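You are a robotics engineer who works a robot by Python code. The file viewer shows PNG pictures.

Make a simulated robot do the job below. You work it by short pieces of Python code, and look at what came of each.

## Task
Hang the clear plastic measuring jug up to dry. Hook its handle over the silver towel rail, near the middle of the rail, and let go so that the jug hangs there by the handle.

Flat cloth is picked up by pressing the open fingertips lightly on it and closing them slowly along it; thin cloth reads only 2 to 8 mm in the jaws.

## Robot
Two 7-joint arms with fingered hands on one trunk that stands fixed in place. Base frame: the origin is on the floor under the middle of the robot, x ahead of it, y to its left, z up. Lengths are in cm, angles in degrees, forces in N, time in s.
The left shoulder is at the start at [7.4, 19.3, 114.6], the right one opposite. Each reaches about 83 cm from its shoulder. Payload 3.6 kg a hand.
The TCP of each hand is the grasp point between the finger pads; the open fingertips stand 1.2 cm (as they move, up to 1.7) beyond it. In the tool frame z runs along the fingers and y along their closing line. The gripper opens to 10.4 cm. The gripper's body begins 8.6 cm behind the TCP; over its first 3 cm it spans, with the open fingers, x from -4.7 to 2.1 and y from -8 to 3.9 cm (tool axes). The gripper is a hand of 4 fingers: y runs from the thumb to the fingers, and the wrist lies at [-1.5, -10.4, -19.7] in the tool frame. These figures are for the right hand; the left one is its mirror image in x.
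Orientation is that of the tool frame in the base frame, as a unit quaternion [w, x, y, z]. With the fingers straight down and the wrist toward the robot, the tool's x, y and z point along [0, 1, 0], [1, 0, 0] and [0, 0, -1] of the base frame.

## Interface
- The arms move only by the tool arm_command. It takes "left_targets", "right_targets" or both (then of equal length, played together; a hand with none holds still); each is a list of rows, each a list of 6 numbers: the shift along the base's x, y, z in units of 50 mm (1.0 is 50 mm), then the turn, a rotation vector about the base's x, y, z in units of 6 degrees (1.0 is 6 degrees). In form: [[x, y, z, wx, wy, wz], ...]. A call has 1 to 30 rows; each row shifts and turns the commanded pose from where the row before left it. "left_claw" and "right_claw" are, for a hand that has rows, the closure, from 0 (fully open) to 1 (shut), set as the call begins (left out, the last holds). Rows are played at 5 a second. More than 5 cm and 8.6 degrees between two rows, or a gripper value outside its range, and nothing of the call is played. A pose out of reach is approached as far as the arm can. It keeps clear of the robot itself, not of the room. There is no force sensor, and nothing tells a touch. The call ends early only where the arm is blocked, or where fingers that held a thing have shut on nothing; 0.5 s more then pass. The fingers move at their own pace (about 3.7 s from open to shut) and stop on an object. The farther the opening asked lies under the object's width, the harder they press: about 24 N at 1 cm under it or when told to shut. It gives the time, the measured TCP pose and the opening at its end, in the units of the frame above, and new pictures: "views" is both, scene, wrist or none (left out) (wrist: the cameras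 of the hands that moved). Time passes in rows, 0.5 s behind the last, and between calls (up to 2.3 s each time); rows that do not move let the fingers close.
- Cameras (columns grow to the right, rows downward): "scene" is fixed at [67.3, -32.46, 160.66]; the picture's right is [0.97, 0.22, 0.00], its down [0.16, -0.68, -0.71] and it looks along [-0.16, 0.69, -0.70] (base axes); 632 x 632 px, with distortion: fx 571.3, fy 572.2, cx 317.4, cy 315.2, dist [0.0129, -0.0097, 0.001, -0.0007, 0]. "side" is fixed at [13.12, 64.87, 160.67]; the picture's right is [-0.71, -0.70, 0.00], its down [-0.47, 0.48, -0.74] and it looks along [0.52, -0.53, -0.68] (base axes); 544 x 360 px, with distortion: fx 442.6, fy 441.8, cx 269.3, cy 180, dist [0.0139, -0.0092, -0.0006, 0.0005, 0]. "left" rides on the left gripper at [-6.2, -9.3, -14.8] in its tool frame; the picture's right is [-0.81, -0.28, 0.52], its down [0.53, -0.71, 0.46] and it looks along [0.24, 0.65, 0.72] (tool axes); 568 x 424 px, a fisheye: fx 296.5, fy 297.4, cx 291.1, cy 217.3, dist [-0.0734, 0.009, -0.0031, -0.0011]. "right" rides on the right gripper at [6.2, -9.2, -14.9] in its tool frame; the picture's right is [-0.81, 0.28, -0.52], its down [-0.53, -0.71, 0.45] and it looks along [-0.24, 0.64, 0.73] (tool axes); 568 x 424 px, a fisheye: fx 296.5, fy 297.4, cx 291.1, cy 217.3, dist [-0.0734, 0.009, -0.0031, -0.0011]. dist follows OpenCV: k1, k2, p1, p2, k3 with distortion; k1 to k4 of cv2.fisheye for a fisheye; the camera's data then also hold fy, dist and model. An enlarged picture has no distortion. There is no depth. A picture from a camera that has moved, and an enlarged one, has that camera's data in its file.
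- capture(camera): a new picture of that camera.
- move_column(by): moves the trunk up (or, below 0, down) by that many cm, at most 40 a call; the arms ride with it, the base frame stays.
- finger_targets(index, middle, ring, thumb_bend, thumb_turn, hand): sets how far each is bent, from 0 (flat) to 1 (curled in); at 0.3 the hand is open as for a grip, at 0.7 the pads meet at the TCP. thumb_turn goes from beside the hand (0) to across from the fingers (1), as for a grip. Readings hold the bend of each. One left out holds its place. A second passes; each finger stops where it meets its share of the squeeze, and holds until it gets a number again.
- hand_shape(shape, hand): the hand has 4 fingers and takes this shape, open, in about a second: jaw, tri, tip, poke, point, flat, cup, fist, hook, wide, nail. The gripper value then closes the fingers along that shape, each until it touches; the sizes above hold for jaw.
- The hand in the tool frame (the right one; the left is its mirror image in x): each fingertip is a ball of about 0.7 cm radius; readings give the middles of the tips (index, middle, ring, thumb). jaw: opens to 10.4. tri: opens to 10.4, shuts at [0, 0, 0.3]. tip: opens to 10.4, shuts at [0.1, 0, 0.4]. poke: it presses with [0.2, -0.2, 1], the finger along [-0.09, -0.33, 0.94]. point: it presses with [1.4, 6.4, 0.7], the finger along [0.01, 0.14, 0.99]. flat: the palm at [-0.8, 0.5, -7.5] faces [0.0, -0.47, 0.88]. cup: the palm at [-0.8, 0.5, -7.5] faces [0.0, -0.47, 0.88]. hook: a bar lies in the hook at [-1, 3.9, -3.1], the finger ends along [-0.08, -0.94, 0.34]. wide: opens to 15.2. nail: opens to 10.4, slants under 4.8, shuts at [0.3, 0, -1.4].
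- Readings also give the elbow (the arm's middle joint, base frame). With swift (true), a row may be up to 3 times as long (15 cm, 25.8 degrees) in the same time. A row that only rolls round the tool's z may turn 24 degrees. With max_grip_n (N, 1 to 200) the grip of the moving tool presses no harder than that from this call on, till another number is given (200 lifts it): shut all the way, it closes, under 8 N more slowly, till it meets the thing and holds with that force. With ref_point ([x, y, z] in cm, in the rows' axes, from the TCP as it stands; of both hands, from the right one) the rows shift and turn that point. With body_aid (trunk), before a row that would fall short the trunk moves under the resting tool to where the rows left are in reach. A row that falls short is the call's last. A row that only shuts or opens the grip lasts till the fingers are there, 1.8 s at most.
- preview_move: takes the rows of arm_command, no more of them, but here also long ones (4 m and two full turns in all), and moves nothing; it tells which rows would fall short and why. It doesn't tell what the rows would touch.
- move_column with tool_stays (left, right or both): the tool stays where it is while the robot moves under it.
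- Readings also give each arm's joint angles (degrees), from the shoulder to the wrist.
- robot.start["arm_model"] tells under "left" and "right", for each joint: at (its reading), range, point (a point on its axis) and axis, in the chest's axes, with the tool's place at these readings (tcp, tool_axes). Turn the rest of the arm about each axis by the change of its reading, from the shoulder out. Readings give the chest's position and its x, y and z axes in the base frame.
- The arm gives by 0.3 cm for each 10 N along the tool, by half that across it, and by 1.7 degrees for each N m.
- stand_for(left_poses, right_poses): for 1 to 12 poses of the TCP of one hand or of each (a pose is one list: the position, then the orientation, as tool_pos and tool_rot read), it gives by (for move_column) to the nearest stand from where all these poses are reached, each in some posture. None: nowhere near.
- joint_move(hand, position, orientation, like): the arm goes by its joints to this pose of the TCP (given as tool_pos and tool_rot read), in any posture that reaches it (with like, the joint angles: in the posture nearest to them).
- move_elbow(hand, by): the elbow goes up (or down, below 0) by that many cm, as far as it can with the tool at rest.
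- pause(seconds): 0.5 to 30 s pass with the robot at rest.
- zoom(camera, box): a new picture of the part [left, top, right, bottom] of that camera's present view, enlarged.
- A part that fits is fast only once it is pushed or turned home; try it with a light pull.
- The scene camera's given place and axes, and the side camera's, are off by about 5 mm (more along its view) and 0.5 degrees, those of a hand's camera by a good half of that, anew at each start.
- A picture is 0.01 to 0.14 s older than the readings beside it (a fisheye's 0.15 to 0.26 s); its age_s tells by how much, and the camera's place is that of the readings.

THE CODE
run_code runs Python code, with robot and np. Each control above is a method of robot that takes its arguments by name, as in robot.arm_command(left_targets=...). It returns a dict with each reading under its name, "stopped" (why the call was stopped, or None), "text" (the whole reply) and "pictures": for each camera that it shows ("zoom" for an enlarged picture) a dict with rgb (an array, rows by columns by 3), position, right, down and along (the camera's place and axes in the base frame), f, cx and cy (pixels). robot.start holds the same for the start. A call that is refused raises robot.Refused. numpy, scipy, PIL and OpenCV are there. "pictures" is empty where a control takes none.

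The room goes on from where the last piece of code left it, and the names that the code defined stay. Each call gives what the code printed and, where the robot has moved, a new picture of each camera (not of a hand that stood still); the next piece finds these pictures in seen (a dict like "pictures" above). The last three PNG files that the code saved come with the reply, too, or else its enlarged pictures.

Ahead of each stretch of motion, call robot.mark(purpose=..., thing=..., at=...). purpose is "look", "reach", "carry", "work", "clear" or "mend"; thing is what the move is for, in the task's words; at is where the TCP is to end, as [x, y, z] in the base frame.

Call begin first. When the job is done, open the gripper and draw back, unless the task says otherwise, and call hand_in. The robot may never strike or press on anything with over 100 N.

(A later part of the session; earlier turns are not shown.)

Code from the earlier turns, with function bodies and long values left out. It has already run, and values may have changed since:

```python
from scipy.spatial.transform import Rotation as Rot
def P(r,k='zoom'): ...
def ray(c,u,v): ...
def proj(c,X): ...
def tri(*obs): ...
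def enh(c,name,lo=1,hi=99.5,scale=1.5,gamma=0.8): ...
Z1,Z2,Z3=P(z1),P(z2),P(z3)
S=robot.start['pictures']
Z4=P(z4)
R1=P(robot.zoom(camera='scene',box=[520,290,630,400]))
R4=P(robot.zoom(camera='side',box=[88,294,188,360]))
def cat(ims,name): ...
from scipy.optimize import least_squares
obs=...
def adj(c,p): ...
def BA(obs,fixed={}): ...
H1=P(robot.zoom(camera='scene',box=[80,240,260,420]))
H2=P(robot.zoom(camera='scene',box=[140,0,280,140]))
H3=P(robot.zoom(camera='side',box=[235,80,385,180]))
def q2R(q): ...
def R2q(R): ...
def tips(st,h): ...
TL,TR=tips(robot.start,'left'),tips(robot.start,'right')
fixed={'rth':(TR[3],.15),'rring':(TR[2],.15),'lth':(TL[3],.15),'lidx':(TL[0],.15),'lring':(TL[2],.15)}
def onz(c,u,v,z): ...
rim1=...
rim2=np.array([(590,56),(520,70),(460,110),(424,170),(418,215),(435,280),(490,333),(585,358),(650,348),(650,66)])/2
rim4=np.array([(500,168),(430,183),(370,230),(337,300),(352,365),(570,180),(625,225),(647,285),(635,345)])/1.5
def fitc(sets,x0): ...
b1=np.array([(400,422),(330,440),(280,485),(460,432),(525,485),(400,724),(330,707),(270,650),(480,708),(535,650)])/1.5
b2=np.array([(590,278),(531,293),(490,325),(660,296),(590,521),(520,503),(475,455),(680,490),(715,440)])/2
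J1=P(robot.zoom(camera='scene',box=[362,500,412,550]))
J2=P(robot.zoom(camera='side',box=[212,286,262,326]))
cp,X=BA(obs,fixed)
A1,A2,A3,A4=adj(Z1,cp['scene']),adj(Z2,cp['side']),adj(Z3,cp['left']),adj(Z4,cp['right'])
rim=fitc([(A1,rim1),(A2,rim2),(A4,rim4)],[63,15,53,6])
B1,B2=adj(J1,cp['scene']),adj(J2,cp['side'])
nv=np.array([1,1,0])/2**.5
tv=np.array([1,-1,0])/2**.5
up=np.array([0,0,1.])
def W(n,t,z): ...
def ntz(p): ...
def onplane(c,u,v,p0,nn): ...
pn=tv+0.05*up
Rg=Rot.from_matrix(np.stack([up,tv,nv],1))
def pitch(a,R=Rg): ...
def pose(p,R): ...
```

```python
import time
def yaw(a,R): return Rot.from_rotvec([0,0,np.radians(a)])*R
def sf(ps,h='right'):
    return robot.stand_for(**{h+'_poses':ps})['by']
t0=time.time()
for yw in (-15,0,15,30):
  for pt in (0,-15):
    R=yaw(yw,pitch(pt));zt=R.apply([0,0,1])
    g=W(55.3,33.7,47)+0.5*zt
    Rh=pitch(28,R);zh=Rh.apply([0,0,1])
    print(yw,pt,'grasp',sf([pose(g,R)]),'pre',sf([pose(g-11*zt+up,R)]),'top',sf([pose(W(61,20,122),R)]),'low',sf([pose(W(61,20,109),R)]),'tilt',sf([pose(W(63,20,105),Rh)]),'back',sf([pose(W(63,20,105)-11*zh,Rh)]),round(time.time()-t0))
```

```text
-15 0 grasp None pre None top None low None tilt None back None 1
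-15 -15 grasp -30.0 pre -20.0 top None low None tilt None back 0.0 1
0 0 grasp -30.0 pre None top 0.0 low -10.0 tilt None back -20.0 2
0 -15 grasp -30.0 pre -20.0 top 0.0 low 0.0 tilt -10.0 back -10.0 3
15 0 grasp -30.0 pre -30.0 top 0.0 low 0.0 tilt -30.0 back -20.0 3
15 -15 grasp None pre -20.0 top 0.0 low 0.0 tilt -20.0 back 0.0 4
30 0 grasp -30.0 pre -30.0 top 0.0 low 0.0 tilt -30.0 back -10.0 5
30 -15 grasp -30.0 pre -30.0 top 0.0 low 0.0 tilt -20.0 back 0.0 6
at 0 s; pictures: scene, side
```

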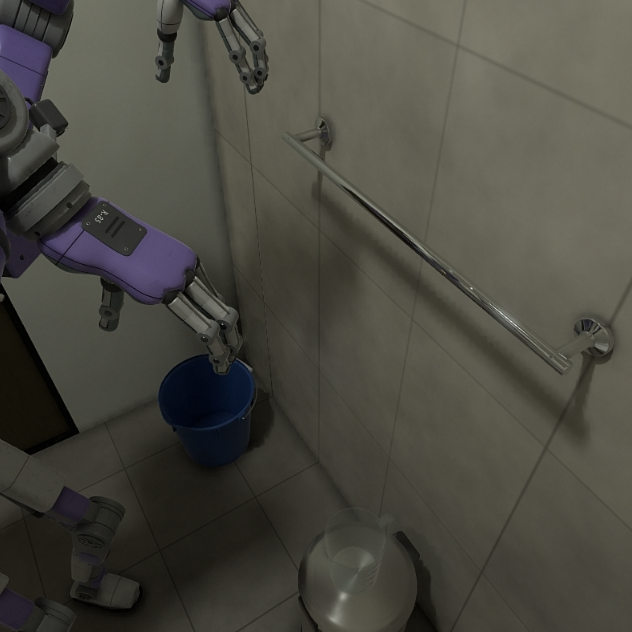

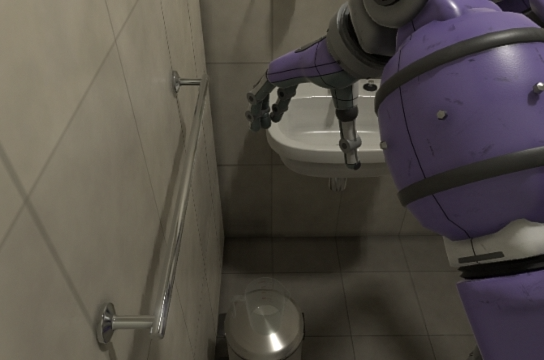

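```python
AS={k:adj(S[k],cp[k]) for k in S}
print('room corner',ntz(onz(AS['left'],436,174,0)),ntz(onz(AS['right'],241,243,0)),ntz(onz(AS['side'],225,236,0)))
for z in (80,85,90):
    print(z,'basin front', ntz(onz(AS['left'],500,133,z)),ntz(onz(AS['left'],446,100,z)),ntz(onz(AS['left'],448,54,z)),ntz(onz(AS['side'],330,150,z)),ntz(onz(AS['right'],350,378,z)),ntz(onz(AS['right'],277,260,z)))
RgL=Rot.from_matrix(np.stack([-up,-tv,nv],1))
for yw in (0,-15,-30,-45):
  for pt in (0,-10):
    R=yaw(yw,pitch(pt,RgL));zt=R.apply([0,0,1])
    g=W(55.3,33.7,47)+0.5*zt
    Rh=pitch(28,R);zh=Rh.apply([0,0,1])
    f=lambda p,R:sf([pose(p,R)],'left')
    print(yw,pt,'grasp',f(g,R),'pre',f(g-11*zt+up,R),'top',f(W(61,20,122),R),'low',f(W(61,20,109),R),'tilt',f(W(63,20,105),Rh),'back',f(W(63,20,105)-11*zh,Rh))
AM=robot.start['arm_model']
def fk(h,q):
    m=AM[h];Rm=np.eye(3);p=np.zeros(3);pts=[]
    for a,pt,q0,qq in zip(m['axis'],m['point'],m['at'],q):
        a=np.array(a)/np.linalg.norm(a);pt=np.array(pt)
        pts.append(Rm@pt+p)
        Rj=Rot.from_rotvec(np.radians(qq-q0)*a).as_matrix()
        p=Rm@(pt-Rj@pt)+p;Rm=Rm@Rj
    return Rm@np.array(m['tcp'])+p,Rm@np.array(m['tool_axes']).T,np.array(pts)
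# where is the shoulder at lower stands? probe the reach
R=yaw(-45,RgL);wo=R.apply([1.5,-10.4,-19.7])
for z in (110,90,70,50,35):
    print(z,[(x,sf([pose(np.array([x,19.3,z])-wo,R)],'left')) for x in range(40,92,4)])
```

```text
room corner [74.81 99.77  0.  ] [ 74.24 100.57   0.  ] [ 74.37 101.08   0.  ]
80 basin front [36.47 62.59 80.  ] [55.02 75.66 80.  ] [ 54.78 105.06  80.  ] [35.99 65.35 80.  ] [ 7.07 68.36 80.  ] [42.34 62.15 80.  ]
85 basin front [36.7  57.92 85.  ] [53.84 69.99 85.  ] [53.62 97.15 85.  ] [37.18 59.05 85.  ] [ 9.06 64.26 85.  ] [41.25 58.6  85.  ]
90 basin front [36.94 53.25 90.  ] [52.66 64.33 90.  ] [52.46 89.25 90.  ] [38.37 52.74 90.  ] [11.05 60.17 90.  ] [40.15 55.05 90.  ]
0 0 grasp None pre None top 0.0 low 0.0 tilt -10.0 back -10.0
0 -10 grasp None pre None top 0.0 low 0.0 tilt -10.0 back 0.0
-15 0 grasp None pre -30.0 top 0.0 low 0.0 tilt 0.0 back 0.0
-15 -10 grasp -30.0 pre -30.0 top 0.0 low 0.0 tilt 0.0 back 0.0
-30 0 grasp -30.0 pre None top 0.0 low 0.0 tilt 0.0 back 0.0
-30 -10 grasp -30.0 pre -30.0 top 0.0 low 0.0 tilt 0.0 back 0.0
-45 0 grasp -30.0 pre -20.0 top 0.0 low 0.0 tilt 0.0 back 0.0
-45 -10 grasp -30.0 pre -20.0 top 0.0 low 0.0 tilt 0.0 back 0.0
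110 [(40, 0.0), (44, 0.0), (48, 0.0), (52, 0.0), (56, -10.0), (60, -10.0), (64, -20.0), (68, None), (72, None), (76, None), (80, None), (84, None), (88, None)]
90 [(40, 0.0), (44, 0.0), (48, 0.0), (52, -10.0), (56, -20.0), (60, -30.0), (64, -30.0), (68, -30.0), (72, None), (76, None), (80, None), (84, None), (88, None)]
70 [(40, -10.0), (44, -20.0), (48, -20.0), (52, -20.0), (56, -30.0), (60, -30.0), (64, -30.0), (68, -30.0), (72, None), (76, None), (80, None), (84, None), (88, None)]
50 [(40, -30.0), (44, -30.0), (48, -30.0), (52, -30.0), (56, -30.0), (60, -30.0), (64, None), (68, None), (72, None), (76, None), (80, None), (84, None), (88, None)]
35 [(40, -30.0), (44, -30.0), (48, None), (52, None), (56, None), (60, None), (64, None), (68, None), (72, None), (76, None), (80, None), (84, None), (88, None)]
at 0 s; pictures: scene, side
```

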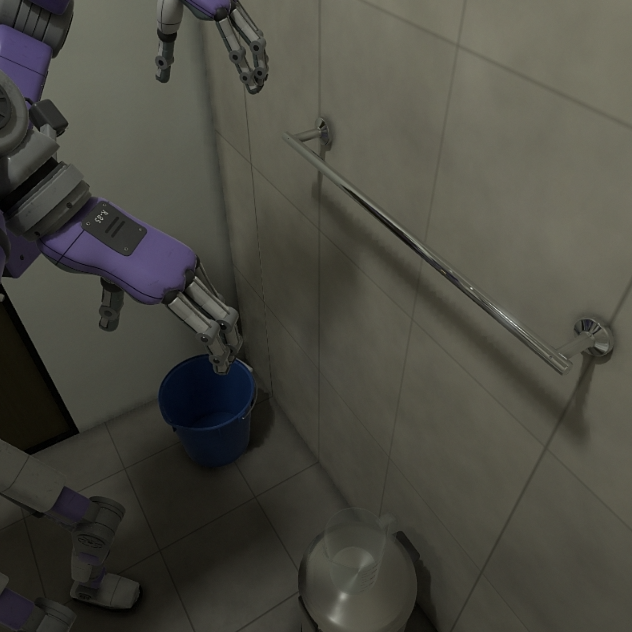

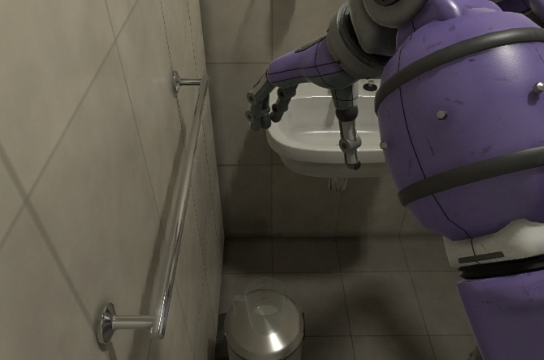

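```python
def rows_between(p0,R0,p1,R1,n):
    dp=(np.array(p1)-np.array(p0))/n/5; dr=np.degrees((R1*R0.inv()).as_rotvec())/n/6
    return [[float(a) for a in list(dp)+list(dr)] for _ in range(n)]
def prev(h,st,ws,n=1):
    p,R=np.array(st[h+'_tool_pos']),q2R(st[h+'_tool_rot']);rows=[]
    for p1,R1 in ws:
        rows+=rows_between(p,R,p1,R1,n);p,R=p1,R1
    return robot.preview_move(**{h+'_targets':rows})
st=robot.start
for h,Rb,yws in(('right',Rg,(15,30)),('left',RgL,(-30,-40))):
    for yw in yws:
        R=yaw(yw,Rb);zt=R.apply([0,0,1]);Rh=pitch(28,R);zh=Rh.apply([0,0,1])
        g=W(55.3,33.7,47)
        r=prev(h,st,[(g-11*zt+45*up,R),(W(50,22,122),R),(W(61,20,122),R),(W(61,20,109),R),(W(63,20,105),Rh),(W(63,20,105)-11*zh,Rh)],2)
        print(h,yw,r['text'])
print(r.keys())
```

```text
right 15 right hand would fall short: row 2, 3, 4, 5, 6, 7, 8, 9, 10, 11, 12 (row 2: joint 5 at its end (1 is at the shoulder); short by 11.5 cm and 32.0 degrees; another posture of the arm reaches the last pose; with body_aid the robot looks for a place from which the rows are in reach)
right fingertips at the last pose, as now bent (base frame): [[58.9, 18.9, 101.4], [59.6, 19.5, 100.0], [60.0, 19.7, 98.3], [49.1, 25.1, 99.4]]
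right 30 right hand would fall short: row 4, 5, 6, 7, 8, 9, 10 (row 4: the arm would meet the robot's body; short by 14.9 cm and 0.0 degrees; another posture of the arm reaches the last pose; with body_aid the robot looks for a place from which the rows are in reach)
right fingertips at the last pose, as now bent (base frame): [[61.8, 19.0, 102.6], [62.5, 19.6, 101.1], [63.0, 19.8, 99.5], [51.2, 22.6, 99.2]]
left -30 left hand would fall short: row 1, 2, 3, 4, 5, 6, 7, 8, 9, 10, 11, 12 (row 1: joint 4 at its end (1 is at the shoulder); short by 8.0 cm and 22.0 degrees; another posture of the arm reaches the last pose; with body_aid the robot looks for a place from which the rows are in reach)
left fingertips at the last pose, as now bent (base frame): [[47.2, 33.5, 102.6], [47.8, 34.2, 101.1], [48.0, 34.7, 99.5], [50.9, 22.9, 99.2]]
left -40 left hand would fall short: row 1, 2, 3, 4, 5, 6, 7, 8, 9, 10, 11, 12 (row 1: joint 4 at its end (1 is at the shoulder); short by 6.8 cm and 18.0 degrees; another posture of the arm reaches the last pose; with body_aid the robot looks for a place from which the rows are in reach)
left fingertips at the last pose, as now bent (base frame): [[47.7, 35.3, 103.5], [48.4, 36.0, 102.0], [48.6, 36.6, 100.4], [49.5, 24.5, 99.4]]
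dict_keys(['stopped', 'text', 'left hand would fall short', 'left fingertips at the last pose, as now bent (base frame)', 'pictures'])
at 0 s; pictures: scene, side
```

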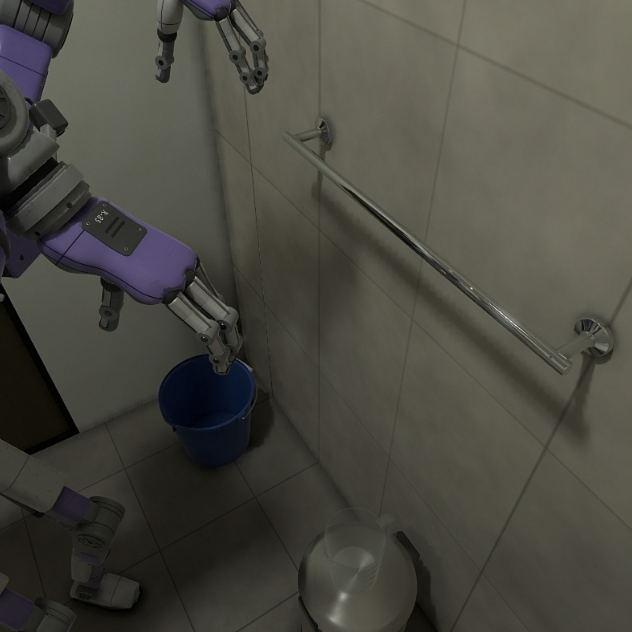

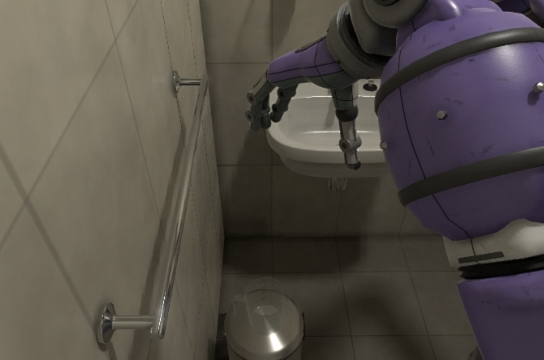

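```python
def chest(st): return np.array(st['chest position']),np.array(st['chest axes']).T
C0=chest(robot.start)
def mkchest(x,z,b): return np.array([x,0,z]),Rot.from_rotvec([0,np.radians(b),0]).as_matrix()
def rodr(a,th):
    K=np.array([[0,-a[2],a[1]],[a[2],0,-a[0]],[-a[1],a[0],0]]);return np.eye(3)+np.sin(th)*K+(1-np.cos(th))*K@K
MM={h:([np.array(a)/np.linalg.norm(a) for a in AM[h]['axis']],np.array(AM[h]['point']),np.array(AM[h]['at']),np.array(AM[h]['tcp']),np.array(AM[h]['tool_axes']).T,np.array(AM[h]['range'])) for h in AM}
def fkj(h,q,C):
    ax,pt,q0,tcp,TA,_=MM[h];Rm=C[1].copy();p=C[0].copy();pts=[];axs=[]
    for i in range(7):
        pts.append(Rm@pt[i]+p);axs.append(Rm@ax[i])
        Rj=rodr(ax[i],np.radians(q[i]-q0[i]));p=Rm@(pt[i]-Rj@pt[i])+p;Rm=Rm@Rj
    e=Rm@tcp+p;pts=np.array(pts);axs=np.array(axs)
    J=np.concatenate([np.cross(axs,e-pts).T,axs.T*30])
    return e,Rm@TA,pts,J
def ik(h,p,R,C,q,it=60,center=0.0):
    q=np.array(q,float);rg=MM[h][5];Rt=R.as_matrix()
    for k in range(it):
        e,Rm,pts,J=fkj(h,q,C)
        err=np.concatenate([p-e,30*Rot.from_matrix(Rt@Rm.T).as_rotvec()])
        Jp=J.T@np.linalg.inv(J@J.T+2*np.eye(6));dq=Jp@err
        if center and k<it-6:
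            u=(q-rg.mean(1))/(np.diff(rg)[:,0]/2);dq-=center*(np.eye(7)-Jp@J)@(u**3)
        m=np.abs(dq).max()
        if m>.3:dq*=.3/m
        q=np.clip(q+np.degrees(dq),rg[:,0],rg[:,1])
    e,Rm,pts,J=fkj(h,q,C)
    return q,np.linalg.norm(np.concatenate([p-e,30*Rot.from_matrix(Rt@Rm.T).as_rotvec()])),pts
print(fkj('left',AM['left']['at'],C0)[0],fkj('left',AM['left']['at'],C0)[2].round(1))
rng=np.random.default_rng(0)
def sols(h,p,R,C,n=25):
    out=[];rg=MM[h][5]
    for _ in range(n):
        q,e,pts=ik(h,p,R,C,rng.uniform(rg[:,0],rg[:,1]),80,0.3)
        if e<0.1 and not any(np.abs(q-o[0]).max()<25 for o in out): out.append((q,pts))
    return out
CL=mkchest(15,85.6,50)
for h,Rb,yw in(('right',Rg,30),('left',RgL,-35)):
    R=yaw(yw,Rb);zt=R.apply([0,0,1]);Rh=pitch(28,R);zh=Rh.apply([0,0,1]);g=W(55.3,33.7,47)
    for nm,p,RR,C in(('pre',g-11*zt+up,R,CL),('grasp',g,R,CL),('top',W(61,20,122),R,C0),('low',W(61,20,109),R,C0),('tilt',W(63,20,105),Rh,C0),('back',W(63,20,105)-11*zh,Rh,C0)):
        for q,pts in sols(h,p,RR,C): print(h,nm,q.round(0),'elbow',pts[3].round(0),'wrist',pts[5].round(0))
```

```text
[ 37.877836  32.99     130.994822] [[  7.4  12.4 114.6]
 [  7.4  19.2 114.6]
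 [  6.8  27.1 119.5]
 [  7.3  44.8 132.7]
 [ 13.8  43.1 139.6]
 [ 27.4  34.5 150.7]
 [ 30.7  34.5 146.3]]
right pre [  73.   30.  -68.   86. -103.  -26. -130.] elbow [ 28. -32.  58.] wrist [ 45. -12.  46.]
right pre [ 47.  -0. -13.  86. 103. -25. -16.] elbow [ 17. -18.  53.] wrist [ 45. -12.  46.]
right pre [ 62.  24. -50.  86.  50.  15.  66.] elbow [ 24. -30.  56.] wrist [ 45. -12.  46.]
right grasp [ 67.   5. -50.  68.  41.  14.  66.] elbow [ 27. -20.  55.] wrist [48. -1. 45.]
right grasp [  81.   11.  -75.   68.  -97.  -29. -134.] elbow [ 33. -23.  58.] wrist [48. -1. 45.]
right grasp [ 55. -15. -15.  68. 109. -22. -34.] elbow [ 22. -11.  54.] wrist [48. -1. 45.]
right top [ 91. -16. -46.  87.  -0. -54. 123.] elbow [ 34.  -8. 102.] wrist [ 42.  13. 120.]
right top [ 147.   -4. -110.   87.   12.  -46. -155.] elbow [ 35. -15. 128.] wrist [ 42.  13. 120.]
right low [ 70. -17. -46.  87. -11. -39. 117.] elbow [28. -8. 93.] wrist [ 42.  13. 107.]
right low [ 128.   -5. -112.   87.   -8.  -53. -152.] elbow [ 38. -14. 118.] wrist [ 42.  13. 107.]
right tilt [ 77. -18. -63.  51.  69.  35.  54.] elbow [29. -7. 96.] wrist [46. 16. 93.]
right tilt [  87.  -15.  -83.   51.  -88.  -46. -129.] elbow [32. -9. 99.] wrist [46. 16. 93.]
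right back [  76.    4.  -78.   73.  -95.  -44. -131.] elbow [ 31. -19.  93.] wrist [44.  7. 89.]
right back [ 63.  -2. -56.  73.  58.  29.  57.] elbow [ 26. -16.  89.] wrist [44.  7. 89.]
left pre [ 35.  -6. -31.  91.  76.  78.   9.] elbow [11. 15. 54.] wrist [34. -0. 46.]
left pre [  37.   -3.  -35.   91. -101.  -82. -172.] elbow [12. 16. 53.] wrist [34. -0. 47.]
left grasp [  63.    7.  -50.   74.  -75.  -92. -168.] elbow [25. 21. 54.] wrist [45.  2. 46.]
left grasp [ 53.  -7. -26.  74.  83.  74.  10.] elbow [21. 14. 53.] wrist [45.  2. 45.]
left top [ 71.  -3.  -6. 125. -54. -83. 102.] elbow [30. 17. 93.] wrist [ 40.  15. 121.]
left top [ 71.  -3.  -6. 125. 126.  83. -78.] elbow [30. 17. 93.] wrist [ 40.  15. 120.]
left low [ 49.  -1.  -7. 124. -59. -71. 122.] elbow [20. 18. 86.] wrist [ 40.  15. 108.]
left low [ 49.   2.  -9. 124. 122.  73. -57.] elbow [21. 20. 86.] wrist [ 40.  15. 107.]
left tilt [ 41.  10.  -9. 103.  84.  54.  -7.] elbow [16. 24. 85.] wrist [43. 19. 93.]
left back [ 21.  11. -10. 117.  76.  58.  -1.] elbow [ 6. 25. 84.] wrist [33. 18. 89.]
at 0 s; pictures: none, as the robot has not moved
```

```python
g=W(55.3,33.7,47)
for yw in (-30,-35,-40):
  for pt in (0,-4):
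    R=yaw(yw,pitch(pt,RgL));zt=R.apply([0,0,1])
    print(yw,pt,[sf([pose(g-d*zt+dz*up,R)],'left') for d,dz in((14,5),(11,2),(8,1),(4,0),(0,0))],sf([pose(g-d*zt+dz*up,R) for d,dz in((11,2),(8,1),(4,0),(0,0))],'left'))
R=yaw(-38,RgL);zt=R.apply([0,0,1])
for C,dz in((C0,30),(CL,0)):
    qa,e,pts=ik('left',np.array(robot.start['left_tool_pos'])+(dz-30)*up,q2R(robot.start['left_tool_rot']),C,AM['left']['at'])
    qb,e2,pts=ik('left',g-11*zt+(3+dz)*up,R,C,[50,15,-50,90,100,90,10])
    print(qa.round(0),e,qb.round(0),e2)
    ws=[]
    for s in np.linspace(0,1,13):
        p,Rm,pts,_=fkj('left',qa+(qb-qa)*s,C);print(round(s,2),p.round(0),ntz(p)[0],'elbow',pts[3].round(0));ws.append((p,Rot.from_matrix(Rm)))
    if dz: print(prev('left',robot.start,ws[1:])['text'])
```

```text
-30 0 [-20.0, None, None, -30.0, -30.0] None
-30 -4 [-20.0, -20.0, -30.0, -30.0, -30.0] None
-35 0 [-20.0, -20.0, None, -30.0, -30.0] None
-35 -4 [-30.0, -20.0, -30.0, -30.0, -30.0] None
-40 0 [-20.0, -20.0, -20.0, None, -30.0] None
-40 -4 [-20.0, -20.0, -20.0, None, -30.0] None
[ 38. 121.  39.  97. 118. -92.  26.] 1.1422186665175223e-14 [ 40.  10. -52.  85. 105.  94.   6.] 2.4917753191952748e-14
0.0 [ 38.  33. 131.] 50.23 elbow [  7.  45. 133.]
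0.08 [ 44.  36. 128.] 56.12 elbow [  8.  47. 128.]
0.17 [ 49.  38. 125.] 61.74 elbow [  9.  49. 123.]
0.25 [ 54.  41. 121.] 66.83 elbow [ 10.  50. 118.]
0.33 [ 58.  42. 116.] 71.02 elbow [ 11.  50. 112.]
0.42 [ 61.  44. 110.] 73.91 elbow [ 12.  49. 107.]
0.5 [ 63.  43. 104.] 75.17 elbow [ 12.  47. 102.]
0.58 [64. 41. 98.] 74.56 elbow [13. 45. 97.]
0.67 [64. 38. 92.] 72.03 elbow [14. 41. 93.]
0.75 [62. 33. 87.] 67.67 elbow [14. 37. 90.]
0.83 [60. 27. 83.] 61.74 elbow [15. 33. 87.]
0.92 [56. 21. 81.] 54.59 elbow [15. 28. 85.]
1.0 [52. 14. 80.] 46.63 elbow [15. 22. 84.]
every row is in reach
left fingertips at the last pose, as now bent (base frame): [[51.6, 19.6, 80.6], [51.7, 19.7, 78.9], [51.3, 19.8, 77.2], [53.0, 8.0, 80.0]]
[  67.  113.   47.  105.  119. -107.   33.] 1.2081483527528157e-14 [ 47.  13. -52.  99.  95.  97.   3.] 3.986929368159257e-14
0.0 [ 38.  33. 101.] 50.23 elbow [14. 47. 98.]
0.08 [45. 33. 98.] 55.69 elbow [16. 49. 94.]
0.17 [52. 34. 95.] 60.81 elbow [18. 50. 90.]
0.25 [58. 34. 92.] 65.45 elbow [19. 50. 85.]
0.33 [63. 35. 87.] 69.34 elbow [20. 50. 80.]
0.42 [67. 35. 82.] 72.11 elbow [21. 49. 75.]
0.5 [70. 34. 76.] 73.39 elbow [21. 47. 70.]
0.58 [70. 33. 70.] 72.95 elbow [21. 44. 66.]
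0.67 [70. 30. 64.] 70.67 elbow [20. 41. 62.]
0.75 [67. 27. 58.] 66.63 elbow [20. 37. 59.]
0.83 [63. 23. 54.] 61.05 elbow [19. 33. 56.]
0.92 [58. 19. 51.] 54.26 elbow [18. 29. 54.]
1.0 [52. 14. 50.] 46.63 elbow [16. 24. 53.]
at 0 s; pictures: scene, side
```

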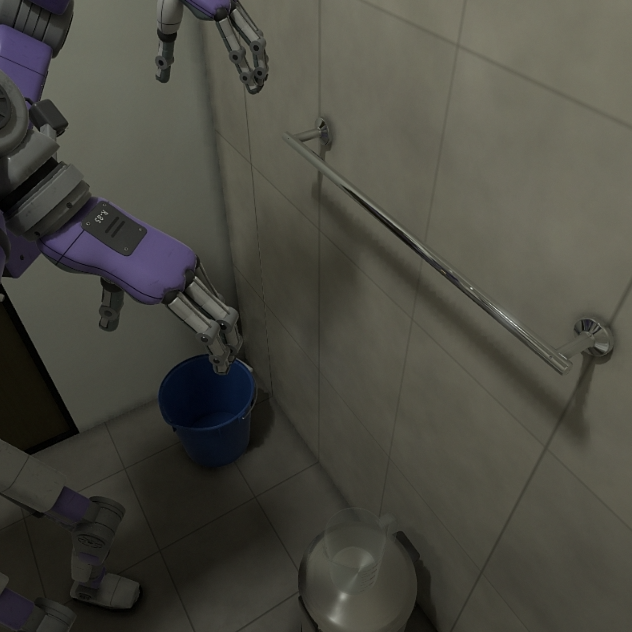

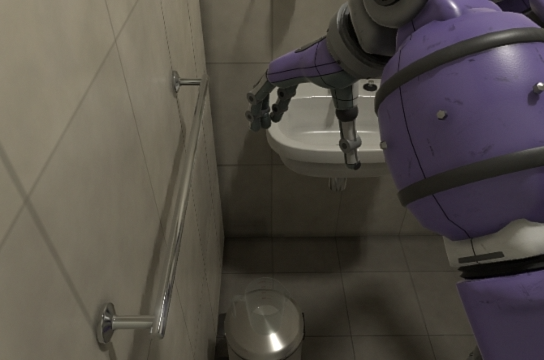

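```python
for yw in (-30,-38,-45,-55):
  for pt in (0,-6,-12):
    R=yaw(yw,pitch(pt,RgL));zt=R.apply([0,0,1])
    print(yw,pt,[sf([pose(g-d*zt,R)],'left') for d in(12,10,8,6,4,2,0)],'all',sf([pose(g-d*zt,R) for d in(10,6,3,0)],'left'))
K1=P(robot.zoom(camera='scene',box=[0,420,210,630]))
K2=P(robot.zoom(camera='left',box=[465,315,568,420]))
cat([enh(K1,None,scale=1),enh(K2,None,scale=1)],'a.png')
```

```text
-30 0 [None, None, None, None, -30.0, -30.0, -30.0] all None
-30 -6 [-20.0, -20.0, -30.0, -30.0, -30.0, -30.0, -30.0] all None
-30 -12 [-30.0, -30.0, -30.0, -30.0, -30.0, -30.0, -30.0] all -30.0
-38 0 [-20.0, None, None, None, None, -30.0, -30.0] all None
-38 -6 [-20.0, -20.0, -30.0, -30.0, -30.0, -30.0, -30.0] all None
-38 -12 [-30.0, -30.0, -30.0, -30.0, -30.0, -30.0, -30.0] all -30.0
-45 0 [-20.0, -20.0, -20.0, None, None, None, -30.0] all None
-45 -6 [-20.0, -20.0, -20.0, -30.0, -30.0, -30.0, -30.0] all None
-45 -12 [-20.0, -20.0, -30.0, -30.0, -30.0, -30.0, -30.0] all -20.0
-55 0 [-30.0, -30.0, -30.0, -20.0, -20.0, -30.0, -30.0] all None
-55 -6 [-20.0, -20.0, -20.0, -20.0, -20.0, -20.0, -20.0] all -20.0
-55 -12 [-20.0, -20.0, -20.0, -20.0, -20.0, -30.0, -30.0] all -20.0
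a.png 0 (632, 632)
a.png 632 (568, 568)
at 0 s; pictures: scene, side, a.png
```

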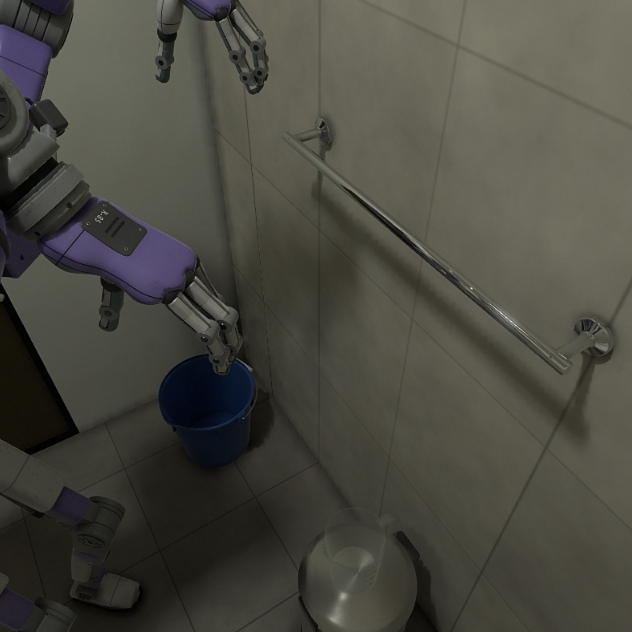

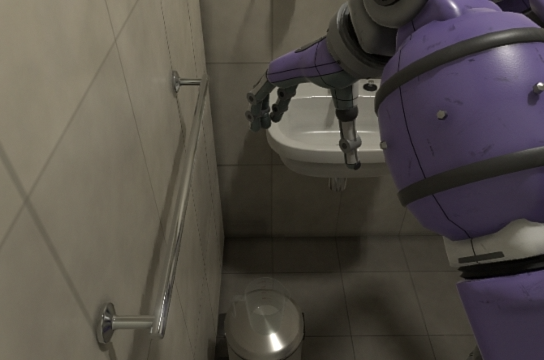

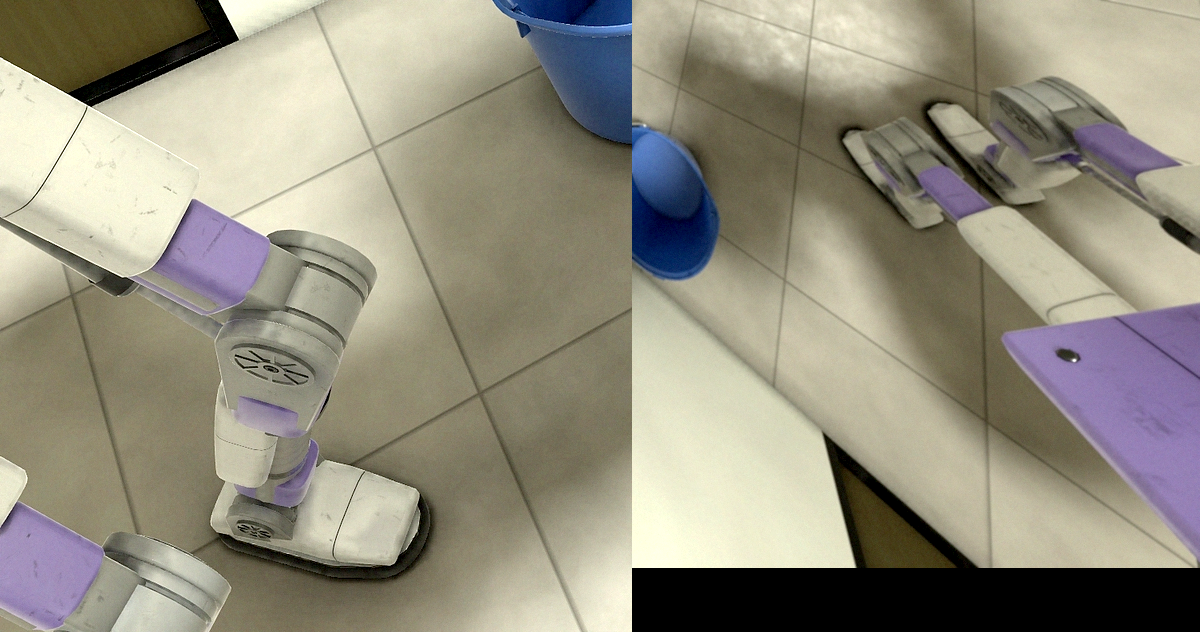

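```python
def gripR(heading,pt,roll=0):
    R0=Rot.from_matrix(np.stack([-up,[0,1,0],[1,0,0]],1))
    return Rot.from_euler('ZYX',[heading,-pt,roll],degrees=True)*R0
RG=gripR(5,-5);zt=RG.apply([0,0,1]);print(zt)
def swing(qa,qb,C,bulge,n=12,show=True):
    ws=[]
    for s in np.linspace(0,1,n+1):
        q=qa+(qb-qa)*s+np.array(bulge)*np.sin(np.pi*s)
        p,Rm,pts,_=fkj('left',q,C);ws.append((p,Rot.from_matrix(Rm)))
        if show: print(round(s,2),p.round(0),'n',ntz(p+Rm@[0,9.4,0])[0],'elbow',pts[3].round(0),'wrist',pts[5].round(0),q.round(0))
    return ws
qa=np.array(AM['left']['at'])
qb,e2,pts=ik('left',g-12*zt+(5+24)*up,gripR(5,-15),C0,[50,15,-50,90,100,90,10])
ws=swing(qa,qb,C0,[-25,0,0,25,0,0,0])
Rh=pitch(29,RG);zh=Rh.apply([0,0,1])
print(prev('left',robot.start,ws[1:]+[(g+24*up,RG),(W(52,22,90),RG),(W(52,20,122),RG),(W(61,20,122),RG),(W(61,20,109),RG),(W(63,20,105),Rh),(W(63,20,105)-13*zh,Rh)])['text'])
```

```text
[ 0.99240388  0.08682409 -0.08715574]
0.0 [ 38.  33. 131.] n 56.76 elbow [  7.  45. 133.] wrist [ 27.  34. 151.] [ 37. 122.  39.  97. 118. -92.  26.]
0.08 [ 43.  32. 122.] n 59.29 elbow [ 10.  47. 128.] wrist [ 34.  38. 141.] [ 31. 112.  32. 103. 117. -77.  23.]
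0.17 [ 46.  30. 113.] n 59.17 elbow [ 11.  49. 123.] wrist [ 37.  40. 130.] [ 25. 103.  25. 109. 117. -61.  20.]
0.25 [ 47.  27. 105.] n 57.69 elbow [ 11.  50. 117.] wrist [ 38.  41. 120.] [ 20.  94.  17. 114. 117. -46.  18.]
0.33 [ 48.  24. 100.] n 56.49 elbow [ 10.  50. 112.] wrist [ 37.  40. 111.] [ 16.  85.  10. 118. 117. -31.  15.]
0.42 [48. 22. 96.] n 56.67 elbow [  8.  49. 107.] wrist [ 35.  38. 103.] [ 13.  76.   2. 120. 117. -15.  12.]
0.5 [49. 22. 93.] n 58.29 elbow [  6.  48. 102.] wrist [32. 36. 96.] [ 12.  67.  -5. 120. 116.  -0.   9.]
0.58 [50. 22. 90.] n 60.5 elbow [ 5. 45. 97.] wrist [30. 32. 91.] [ 13.  58. -12. 119. 116.  15.   6.]
0.67 [51. 23. 87.] n 62.12 elbow [ 5. 42. 93.] wrist [29. 28. 87.] [ 15.  48. -20. 116. 116.  30.   4.]
0.75 [52. 24. 83.] n 62.2 elbow [ 5. 38. 90.] wrist [29. 23. 83.] [ 19.  39. -27. 112. 116.  46.   1.]
0.83 [52. 22. 80.] n 60.41 elbow [ 7. 33. 87.] wrist [30. 17. 81.] [ 25.  30. -35. 106. 115.  61.  -2.]
0.92 [52. 19. 77.] n 56.94 elbow [10. 28. 85.] wrist [31. 10. 80.] [ 31.  21. -42. 100. 115.  76.  -5.]
1.0 [51. 14. 77.] n 52.18 elbow [13. 23. 84.] wrist [33.  2. 81.] [ 37.  12. -49.  93. 115.  92.  -8.]
every row is in reach
left fingertips at the last pose, as now bent (base frame): [[45.6, 34.9, 103.6], [46.1, 35.6, 102.2], [46.2, 36.3, 100.5], [47.4, 24.1, 99.4]]
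at 0 s; pictures: scene, side
```

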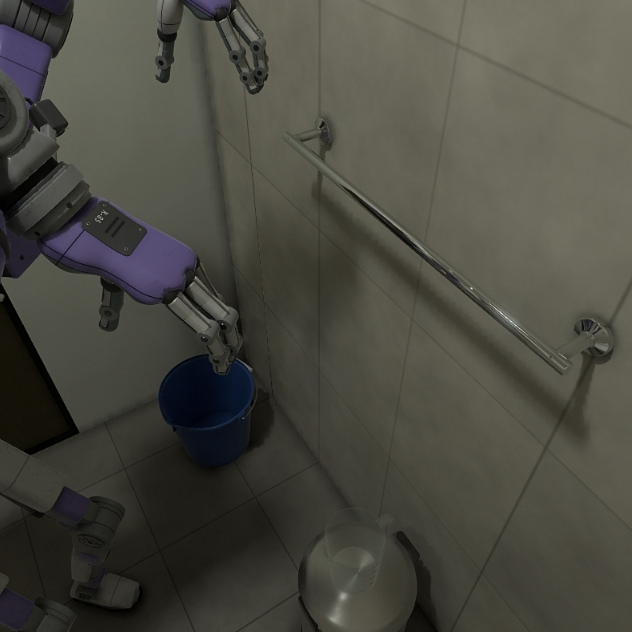

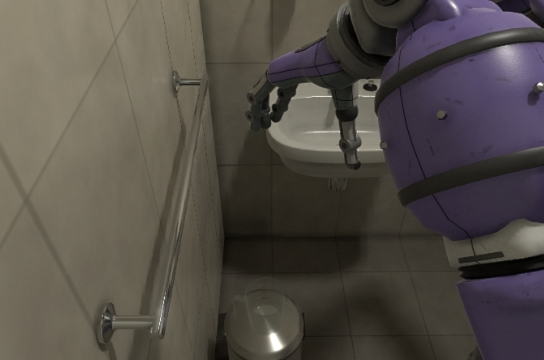

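```python
for uv in((80,432),(107,422),(158,400),(30,456)): print(ntz(onz(AS['scene'],*uv,0)))
print('bucket',ntz(tri((AS['scene'],208,391),(AS['left'],390,425))[0]))
print('elbow',ntz([7.2,44.7,133]),ntz([6,49,100]))
```

```text
[ 13.88 -61.93   0.  ]
[ 22.59 -61.06   0.  ]
[ 40.26 -60.61   0.  ]
[ -2.04 -61.4    0.  ]
bucket [ 51.29 -30.46  31.28]
elbow [ 36.7  -26.52 133.  ] [ 38.89 -30.41 100.  ]
at 0 s; pictures: none, as the robot has not moved
```

```python
robot.mark(purpose='reach',thing='clear plastic measuring jug',at=[63.2,15.3,47.0])
st=robot.move_column(by=-24)
print(st['text'])
```

```text
time: 3.5
left_tool_pos: [37.92, 33.1, 107.02]
left_tool_rot: [0.0, 0.707, 0.707, 0.001]
left_gripper_width: 10.37
left_shape: jaw
left_bend: [0.3, 0.3, 0.3, 0.3, 0.97]
left_fingertips: [[-0.62, 5.77, 0.32], [1.11, 5.91, 0.48], [2.82, 6.0, 0.04], [0.04, -5.93, 0.2]]
left_joint angles: [60.7, 118.3, 37.6, 102.6, 119.7, -98.1, 28.7]
left_elbow: [10.03, 45.95, 106.63]
right_tool_pos: [45.47, -0.13, 98.45]
right_tool_rot: [0.001, 0.707, 0.707, 0.002]
right_gripper_width: 10.37
right_shape: jaw
right_bend: [0.3, 0.3, 0.3, 0.3, 0.97]
right_fingertips: [[0.55, 5.81, 0.29], [-1.08, 5.86, 0.45], [-2.79, 5.92, -0.02], [-0.03, -5.95, 0.17]]
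right_joint angles: [160.8, 20.2, -63.0, 109.2, -90.9, 115.2, -93.2]
right_elbow: [38.72, -28.04, 105.84]
trunk travel left (down, up): [-13.9, 39.7]
chest position: [11.26, 0.0, 91.85]
chest axes: [[0.7317, 0.0, -0.6816], [0.0, 1.0, 0.0], [0.6816, 0.0, 0.7317]]
at 3 s; pictures: scene, right, left, side
```

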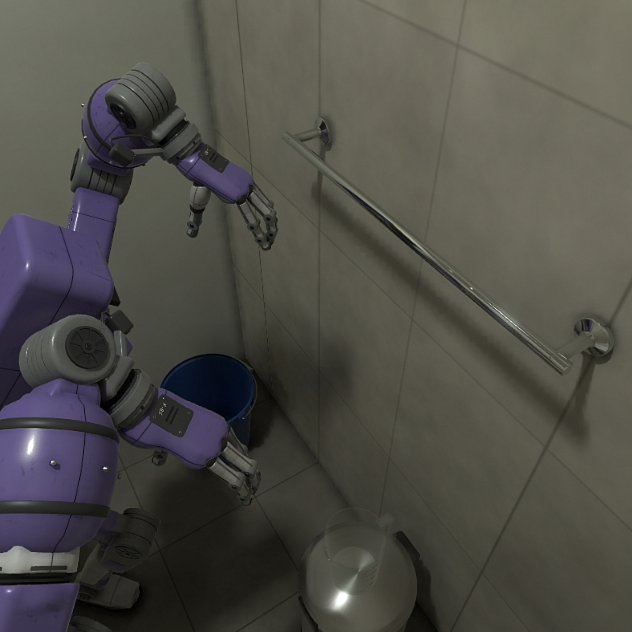

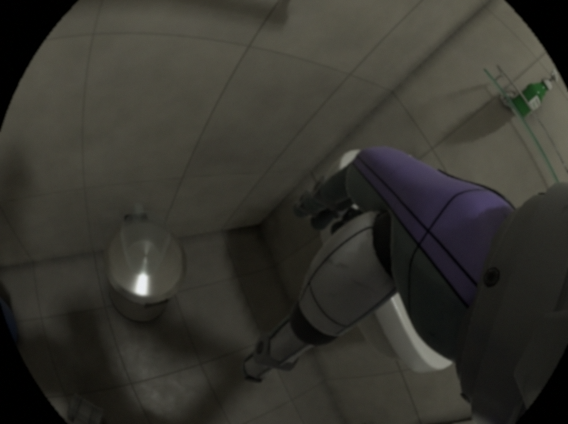

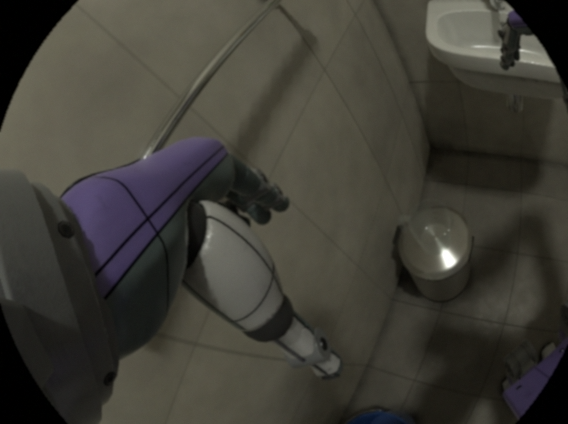

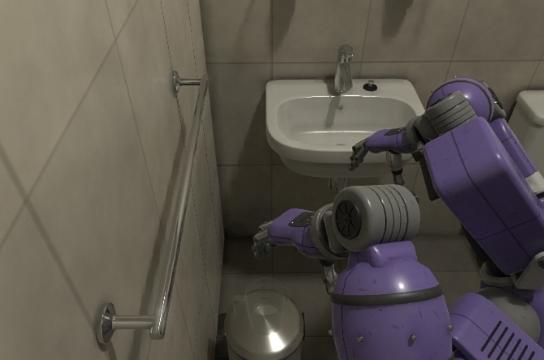

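```python
C1=chest(st)
from scipy.spatial.transform import Slerp
def resample(ws,n,ease=True,wr=0.55):
    ps=np.array([w[0] for w in ws]);Rs=Rot.concatenate([w[1] for w in ws])
    d=[max(np.linalg.norm(ps[i+1]-ps[i]),wr*np.degrees((Rs[i+1]*Rs[i].inv()).magnitude()),1e-6) for i in range(len(ws)-1)]
    s=np.concatenate([[0],np.cumsum(d)]);s/=s[-1]
    w=np.ones(n)
    if ease and n>=6: w[0]=.45;w[1]=.85;w[-1]=.35;w[-2]=.75
    u=np.concatenate([[0],np.cumsum(w)]);u=np.clip(u/u[-1],0,1)
    sl=Slerp(s,Rs)
    return [(np.array([np.interp(a,s,ps[:,k]) for k in range(3)]),sl(a)) for a in u]
def torows(ws):
    rows=[]
    for (p,R),(p1,R1) in zip(ws[:-1],ws[1:]): rows+=rows_between(p,R,p1,R1,1)
    a=np.array(rows);print('rows',len(rows),'max cm',(np.linalg.norm(a[:,:3],axis=1)*5).max().round(2),'max deg',(np.linalg.norm(a[:,3:],axis=1)*6).max().round(2))
    return rows
def cur(st,h='left'): return np.array(st[h+'_tool_pos']),q2R(st[h+'_tool_rot'])
qa=np.array(st['left_joint angles'])
Rpre=gripR(5,-14);ppre=g-12*zt+3.5*up
qb,e2,pts=ik('left',ppre,Rpre,C1,[50,15,-50,90,100,90,10])
ws=swing(qa,qb,C1,[-27,0,0,22,0,0,0],n=24)
ws[0]=cur(st);ws[-1]=(ppre,Rpre)
w2=resample(ws,24);rows=torows(w2)
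print(robot.preview_move(left_targets=rows)['text'])
gg=g+0.5*zt
for pt in (0,-3,-5,-8):
    Rx=gripR(5,pt)
    print(pt,robot.preview_move(left_targets=rows+rows_between(ppre,Rpre,gg-5*zt,Rx,2)+rows_between(gg-5*zt,Rx,gg,Rx,2)+rows_between(gg,Rx,gg+10*up,Rx,1))['text'])
```

```text
0.0 [ 38.  33. 107.] n 56.8 elbow [ 10.  46. 107.] wrist [ 27.  35. 127.] [ 61. 118.  38. 103. 120. -98.  29.]
0.04 [ 42.  32. 103.] n 58.68 elbow [ 12.  47. 105.] wrist [ 32.  36. 123.] [ 56. 114.  34. 105. 119. -90.  27.]
0.08 [45. 32. 98.] n 59.78 elbow [ 13.  48. 103.] wrist [ 36.  38. 118.] [ 52. 109.  30. 108. 119. -82.  26.]
0.12 [47. 30. 94.] n 60.16 elbow [ 14.  49. 100.] wrist [ 39.  39. 112.] [ 48. 105.  27. 110. 118. -74.  25.]
0.17 [49. 29. 89.] n 59.98 elbow [15. 50. 97.] wrist [ 41.  39. 107.] [ 44. 101.  23. 113. 118. -66.  23.]
0.21 [50. 27. 85.] n 59.41 elbow [16. 50. 95.] wrist [ 42.  40. 102.] [ 40.  96.  19. 115. 117. -58.  22.]
0.25 [51. 25. 81.] n 58.67 elbow [16. 50. 92.] wrist [42. 40. 96.] [ 37.  92.  16. 117. 117. -51.  20.]
0.29 [51. 24. 78.] n 57.98 elbow [15. 50. 89.] wrist [42. 40. 91.] [ 34.  87.  12. 118. 116. -43.  19.]
0.33 [51. 22. 75.] n 57.49 elbow [15. 50. 87.] wrist [42. 39. 86.] [ 31.  83.   8. 120. 116. -35.  18.]
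0.38 [51. 21. 73.] n 57.34 elbow [14. 50. 84.] wrist [41. 38. 82.] [ 29.  79.   5. 121. 115. -27.  16.]
0.42 [52. 20. 71.] n 57.56 elbow [13. 49. 82.] wrist [39. 37. 78.] [ 27.  74.   1. 121. 115. -19.  15.]
0.46 [52. 20. 69.] n 58.15 elbow [12. 48. 79.] wrist [38. 36. 74.] [ 25.  70.  -2. 122. 115. -11.  13.]
0.5 [53. 19. 68.] n 59.01 elbow [11. 47. 77.] wrist [37. 35. 71.] [ 24.  65.  -6. 122. 114.  -3.  12.]
0.54 [53. 20. 66.] n 60.02 elbow [10. 46. 75.] wrist [35. 33. 68.] [ 24.  61. -10. 121. 114.   5.  11.]
0.58 [53. 20. 64.] n 61.03 elbow [ 9. 45. 73.] wrist [34. 31. 66.] [ 24.  57. -13. 121. 113.  13.   9.]
0.62 [54. 21. 63.] n 61.9 elbow [ 9. 43. 71.] wrist [33. 29. 63.] [ 24.  52. -17. 119. 113.  21.   8.]
0.67 [54. 21. 61.] n 62.48 elbow [ 8. 42. 69.] wrist [32. 27. 61.] [ 25.  48. -21. 118. 112.  29.   7.]
0.71 [54. 22. 59.] n 62.69 elbow [ 8. 40. 67.] wrist [32. 25. 60.] [ 26.  43. -24. 116. 112.  37.   5.]
0.75 [54. 22. 57.] n 62.45 elbow [ 8. 38. 66.] wrist [32. 22. 58.] [ 27.  39. -28. 114. 111.  45.   4.]
0.79 [54. 21. 56.] n 61.74 elbow [ 9. 36. 64.] wrist [31. 19. 57.] [ 29.  35. -32. 111. 111.  53.   2.]
0.83 [53. 21. 54.] n 60.58 elbow [ 9. 33. 63.] wrist [32. 16. 56.] [ 31.  30. -35. 109. 110.  61.   1.]
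0.88 [53. 20. 53.] n 59.0 elbow [10. 31. 62.] wrist [32. 13. 55.] [ 34.  26. -39. 106. 110.  68.  -0.]
0.92 [52. 18. 52.] n 57.04 elbow [11. 29. 61.] wrist [32.  9. 55.] [ 36.  21. -43. 103. 109.  76.  -2.]
0.96 [52. 16. 52.] n 54.75 elbow [13. 26. 60.] wrist [32.  6. 55.] [ 39.  17. -46. 100. 109.  84.  -3.]
1.0 [51. 14. 52.] n 52.18 elbow [14. 24. 60.] wrist [33.  2. 55.] [ 42.  13. -50.  97. 108.  92.  -5.]
rows 24 max cm 4.45 max deg 8.1
every row is in reach
left fingertips at the last pose, as now bent (base frame): [[50.9, 20.1, 52.0], [50.6, 20.1, 50.3], [49.8, 20.2, 48.8], [51.7, 8.4, 51.4]]
0 every row is in reach
left fingertips at the last pose, as now bent (base frame): [[63.2, 21.1, 57.5], [63.3, 21.2, 55.8], [62.9, 21.3, 54.1], [64.1, 9.5, 56.9]]
-3 every row is in reach
left fingertips at the last pose, as now bent (base frame): [[63.2, 21.1, 57.5], [63.2, 21.2, 55.8], [62.7, 21.3, 54.1], [64.1, 9.5, 56.9]]
-5 every row is in reach
left fingertips at the last pose, as now bent (base frame): [[63.3, 21.1, 57.5], [63.2, 21.2, 55.7], [62.6, 21.3, 54.1], [64.1, 9.5, 56.9]]
-8 every row is in reach
left fingertips at the last pose, as now bent (base frame): [[63.3, 21.1, 57.4], [63.1, 21.2, 55.7], [62.5, 21.3, 54.1], [64.1, 9.5, 56.9]]
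at 3 s; pictures: scene, side
```

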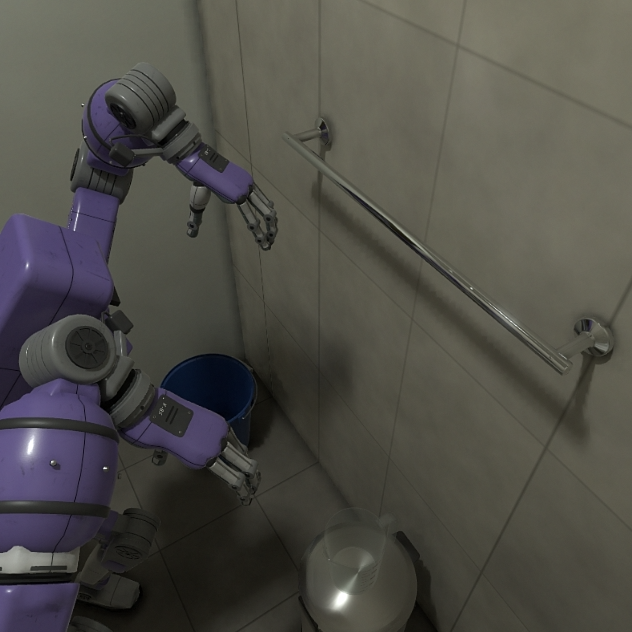

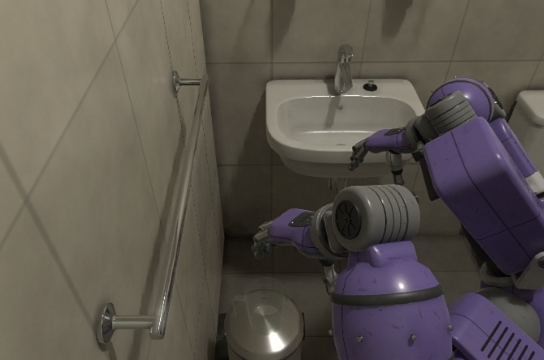

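```python
def jugpts():
    top=W(55.32,33.37,53.43);bot=W(55.22,34.1,39.13);pts=[]
    for s in np.linspace(0,1,10):
        for a in np.linspace(0,2*np.pi,48,endpoint=False):
            pts.append(bot+(top-bot)*s+(5+1.0*s)*(np.cos(a)*nv+np.sin(a)*tv))
    pts.append(np.array([57.66,10.54,53.46]));return np.array(pts)
JP=jugpts()
tipsW=np.array([[-.6,8.3,-1],[1.1,8.3,-1],[2.8,8.4,-1.4],[0,-8.3,-1.2],[-0.62,5.77,0.32],[1.11,5.91,0.48],[2.82,6.0,0.04],[0.04,-5.93,0.2]])
def clear(ws): return [round(float(min(np.linalg.norm(JP-t,axis=1).min() for t in p+R.apply(tipsW))-0.7),1) for p,R in ws]
print(clear(w2))
ppre=g-13*zt+3.5*up
p0=ws[0][0]
cands={}
for nm,c1,c2 in(('a',[52,28,82],[47,16,58]),('b',[56,28,80],[46,16,58]),('c',[46,27,85],[48,17,60])):
    # same height schedule as the joint swing, smoother x,y
    B=np.array([(1-s)**3*p0+3*s*(1-s)**2*np.array(c1)+3*s*s*(1-s)*np.array(c2)+s**3*ppre for s in np.linspace(0,1,200)])
    wn=[]
    for p,R in ws:
        z=np.interp(p[2],[ws[-1][0][2],p0[2]],[ppre[2],p0[2]])
        wn.append((np.array([np.interp(z,B[::-1,2],B[::-1,0]),np.interp(z,B[::-1,2],B[::-1,1]),z]),R))
    w3=resample(wn,25);rr=torows(w3);cands[nm]=(w3,rr)
    Rx=gripR(5,-3)
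    print(nm,clear(w3)[-12:],robot.preview_move(left_targets=rr+rows_between(ppre,Rpre,gg-5*zt,Rx,2)+rows_between(gg-5*zt,Rx,gg,Rx,1)+rows_between(gg,Rx,W(52,20,95),Rx,1))['text'])
```

```text
[56.0, 54.2, 50.8, 46.6, 42.2, 37.8, 33.4, 28.9, 24.5, 20.9, 18.0, 15.8, 13.9, 12.1, 10.5, 9.0, 7.7, 6.8, 6.4, 5.6, 4.4, 4.1, 4.7, 5.5, 5.9]
rows 25 max cm 4.17 max deg 7.59
a [12.2, 10.7, 9.3, 8.0, 6.9, 6.2, 5.8, 5.8, 5.9, 6.3, 6.7, 6.8] left hand would fall short: row 29 (row 29: joint 4 at its end (1 is at the shoulder); short by 8.1 cm and 0.0 degrees; the last pose is in reach with the trunk moved by 10.0 cm; with body_aid the robot looks for a place from which the rows are in reach)
left fingertips at the last pose, as now bent (base frame): [[50.7, 28.4, 95.5], [50.7, 28.5, 93.8], [50.2, 28.6, 92.1], [51.6, 16.7, 94.9]]
rows 25 max cm 4.19 max deg 7.62
b [12.1, 10.6, 9.2, 7.9, 6.9, 6.2, 5.9, 5.9, 6.0, 6.3, 6.7, 6.8] left hand would fall short: row 29 (row 29: joint 4 at its end (1 is at the shoulder); short by 7.9 cm and 0.0 degrees; the last pose is in reach with the trunk moved by 10.0 cm; with body_aid the robot looks for a place from which the rows are in reach)
left fingertips at the last pose, as now bent (base frame): [[50.7, 28.4, 95.6], [50.7, 28.5, 93.9], [50.2, 28.6, 92.2], [51.6, 16.7, 95.0]]
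rows 25 max cm 4.15 max deg 7.55
c [12.3, 10.9, 9.4, 8.1, 7.0, 6.2, 5.7, 5.6, 5.8, 6.2, 6.7, 6.8] left hand would fall short: row 29 (row 29: joint 4 at its end (1 is at the shoulder); short by 8.1 cm and 0.0 degrees; the last pose is in reach with the trunk moved by 10.0 cm; with body_aid the robot looks for a place from which the rows are in reach)
left fingertips at the last pose, as now bent (base frame): [[50.7, 28.4, 95.5], [50.7, 28.5, 93.8], [50.2, 28.6, 92.2], [51.6, 16.7, 95.0]]
at 3 s; pictures: scene, side
```

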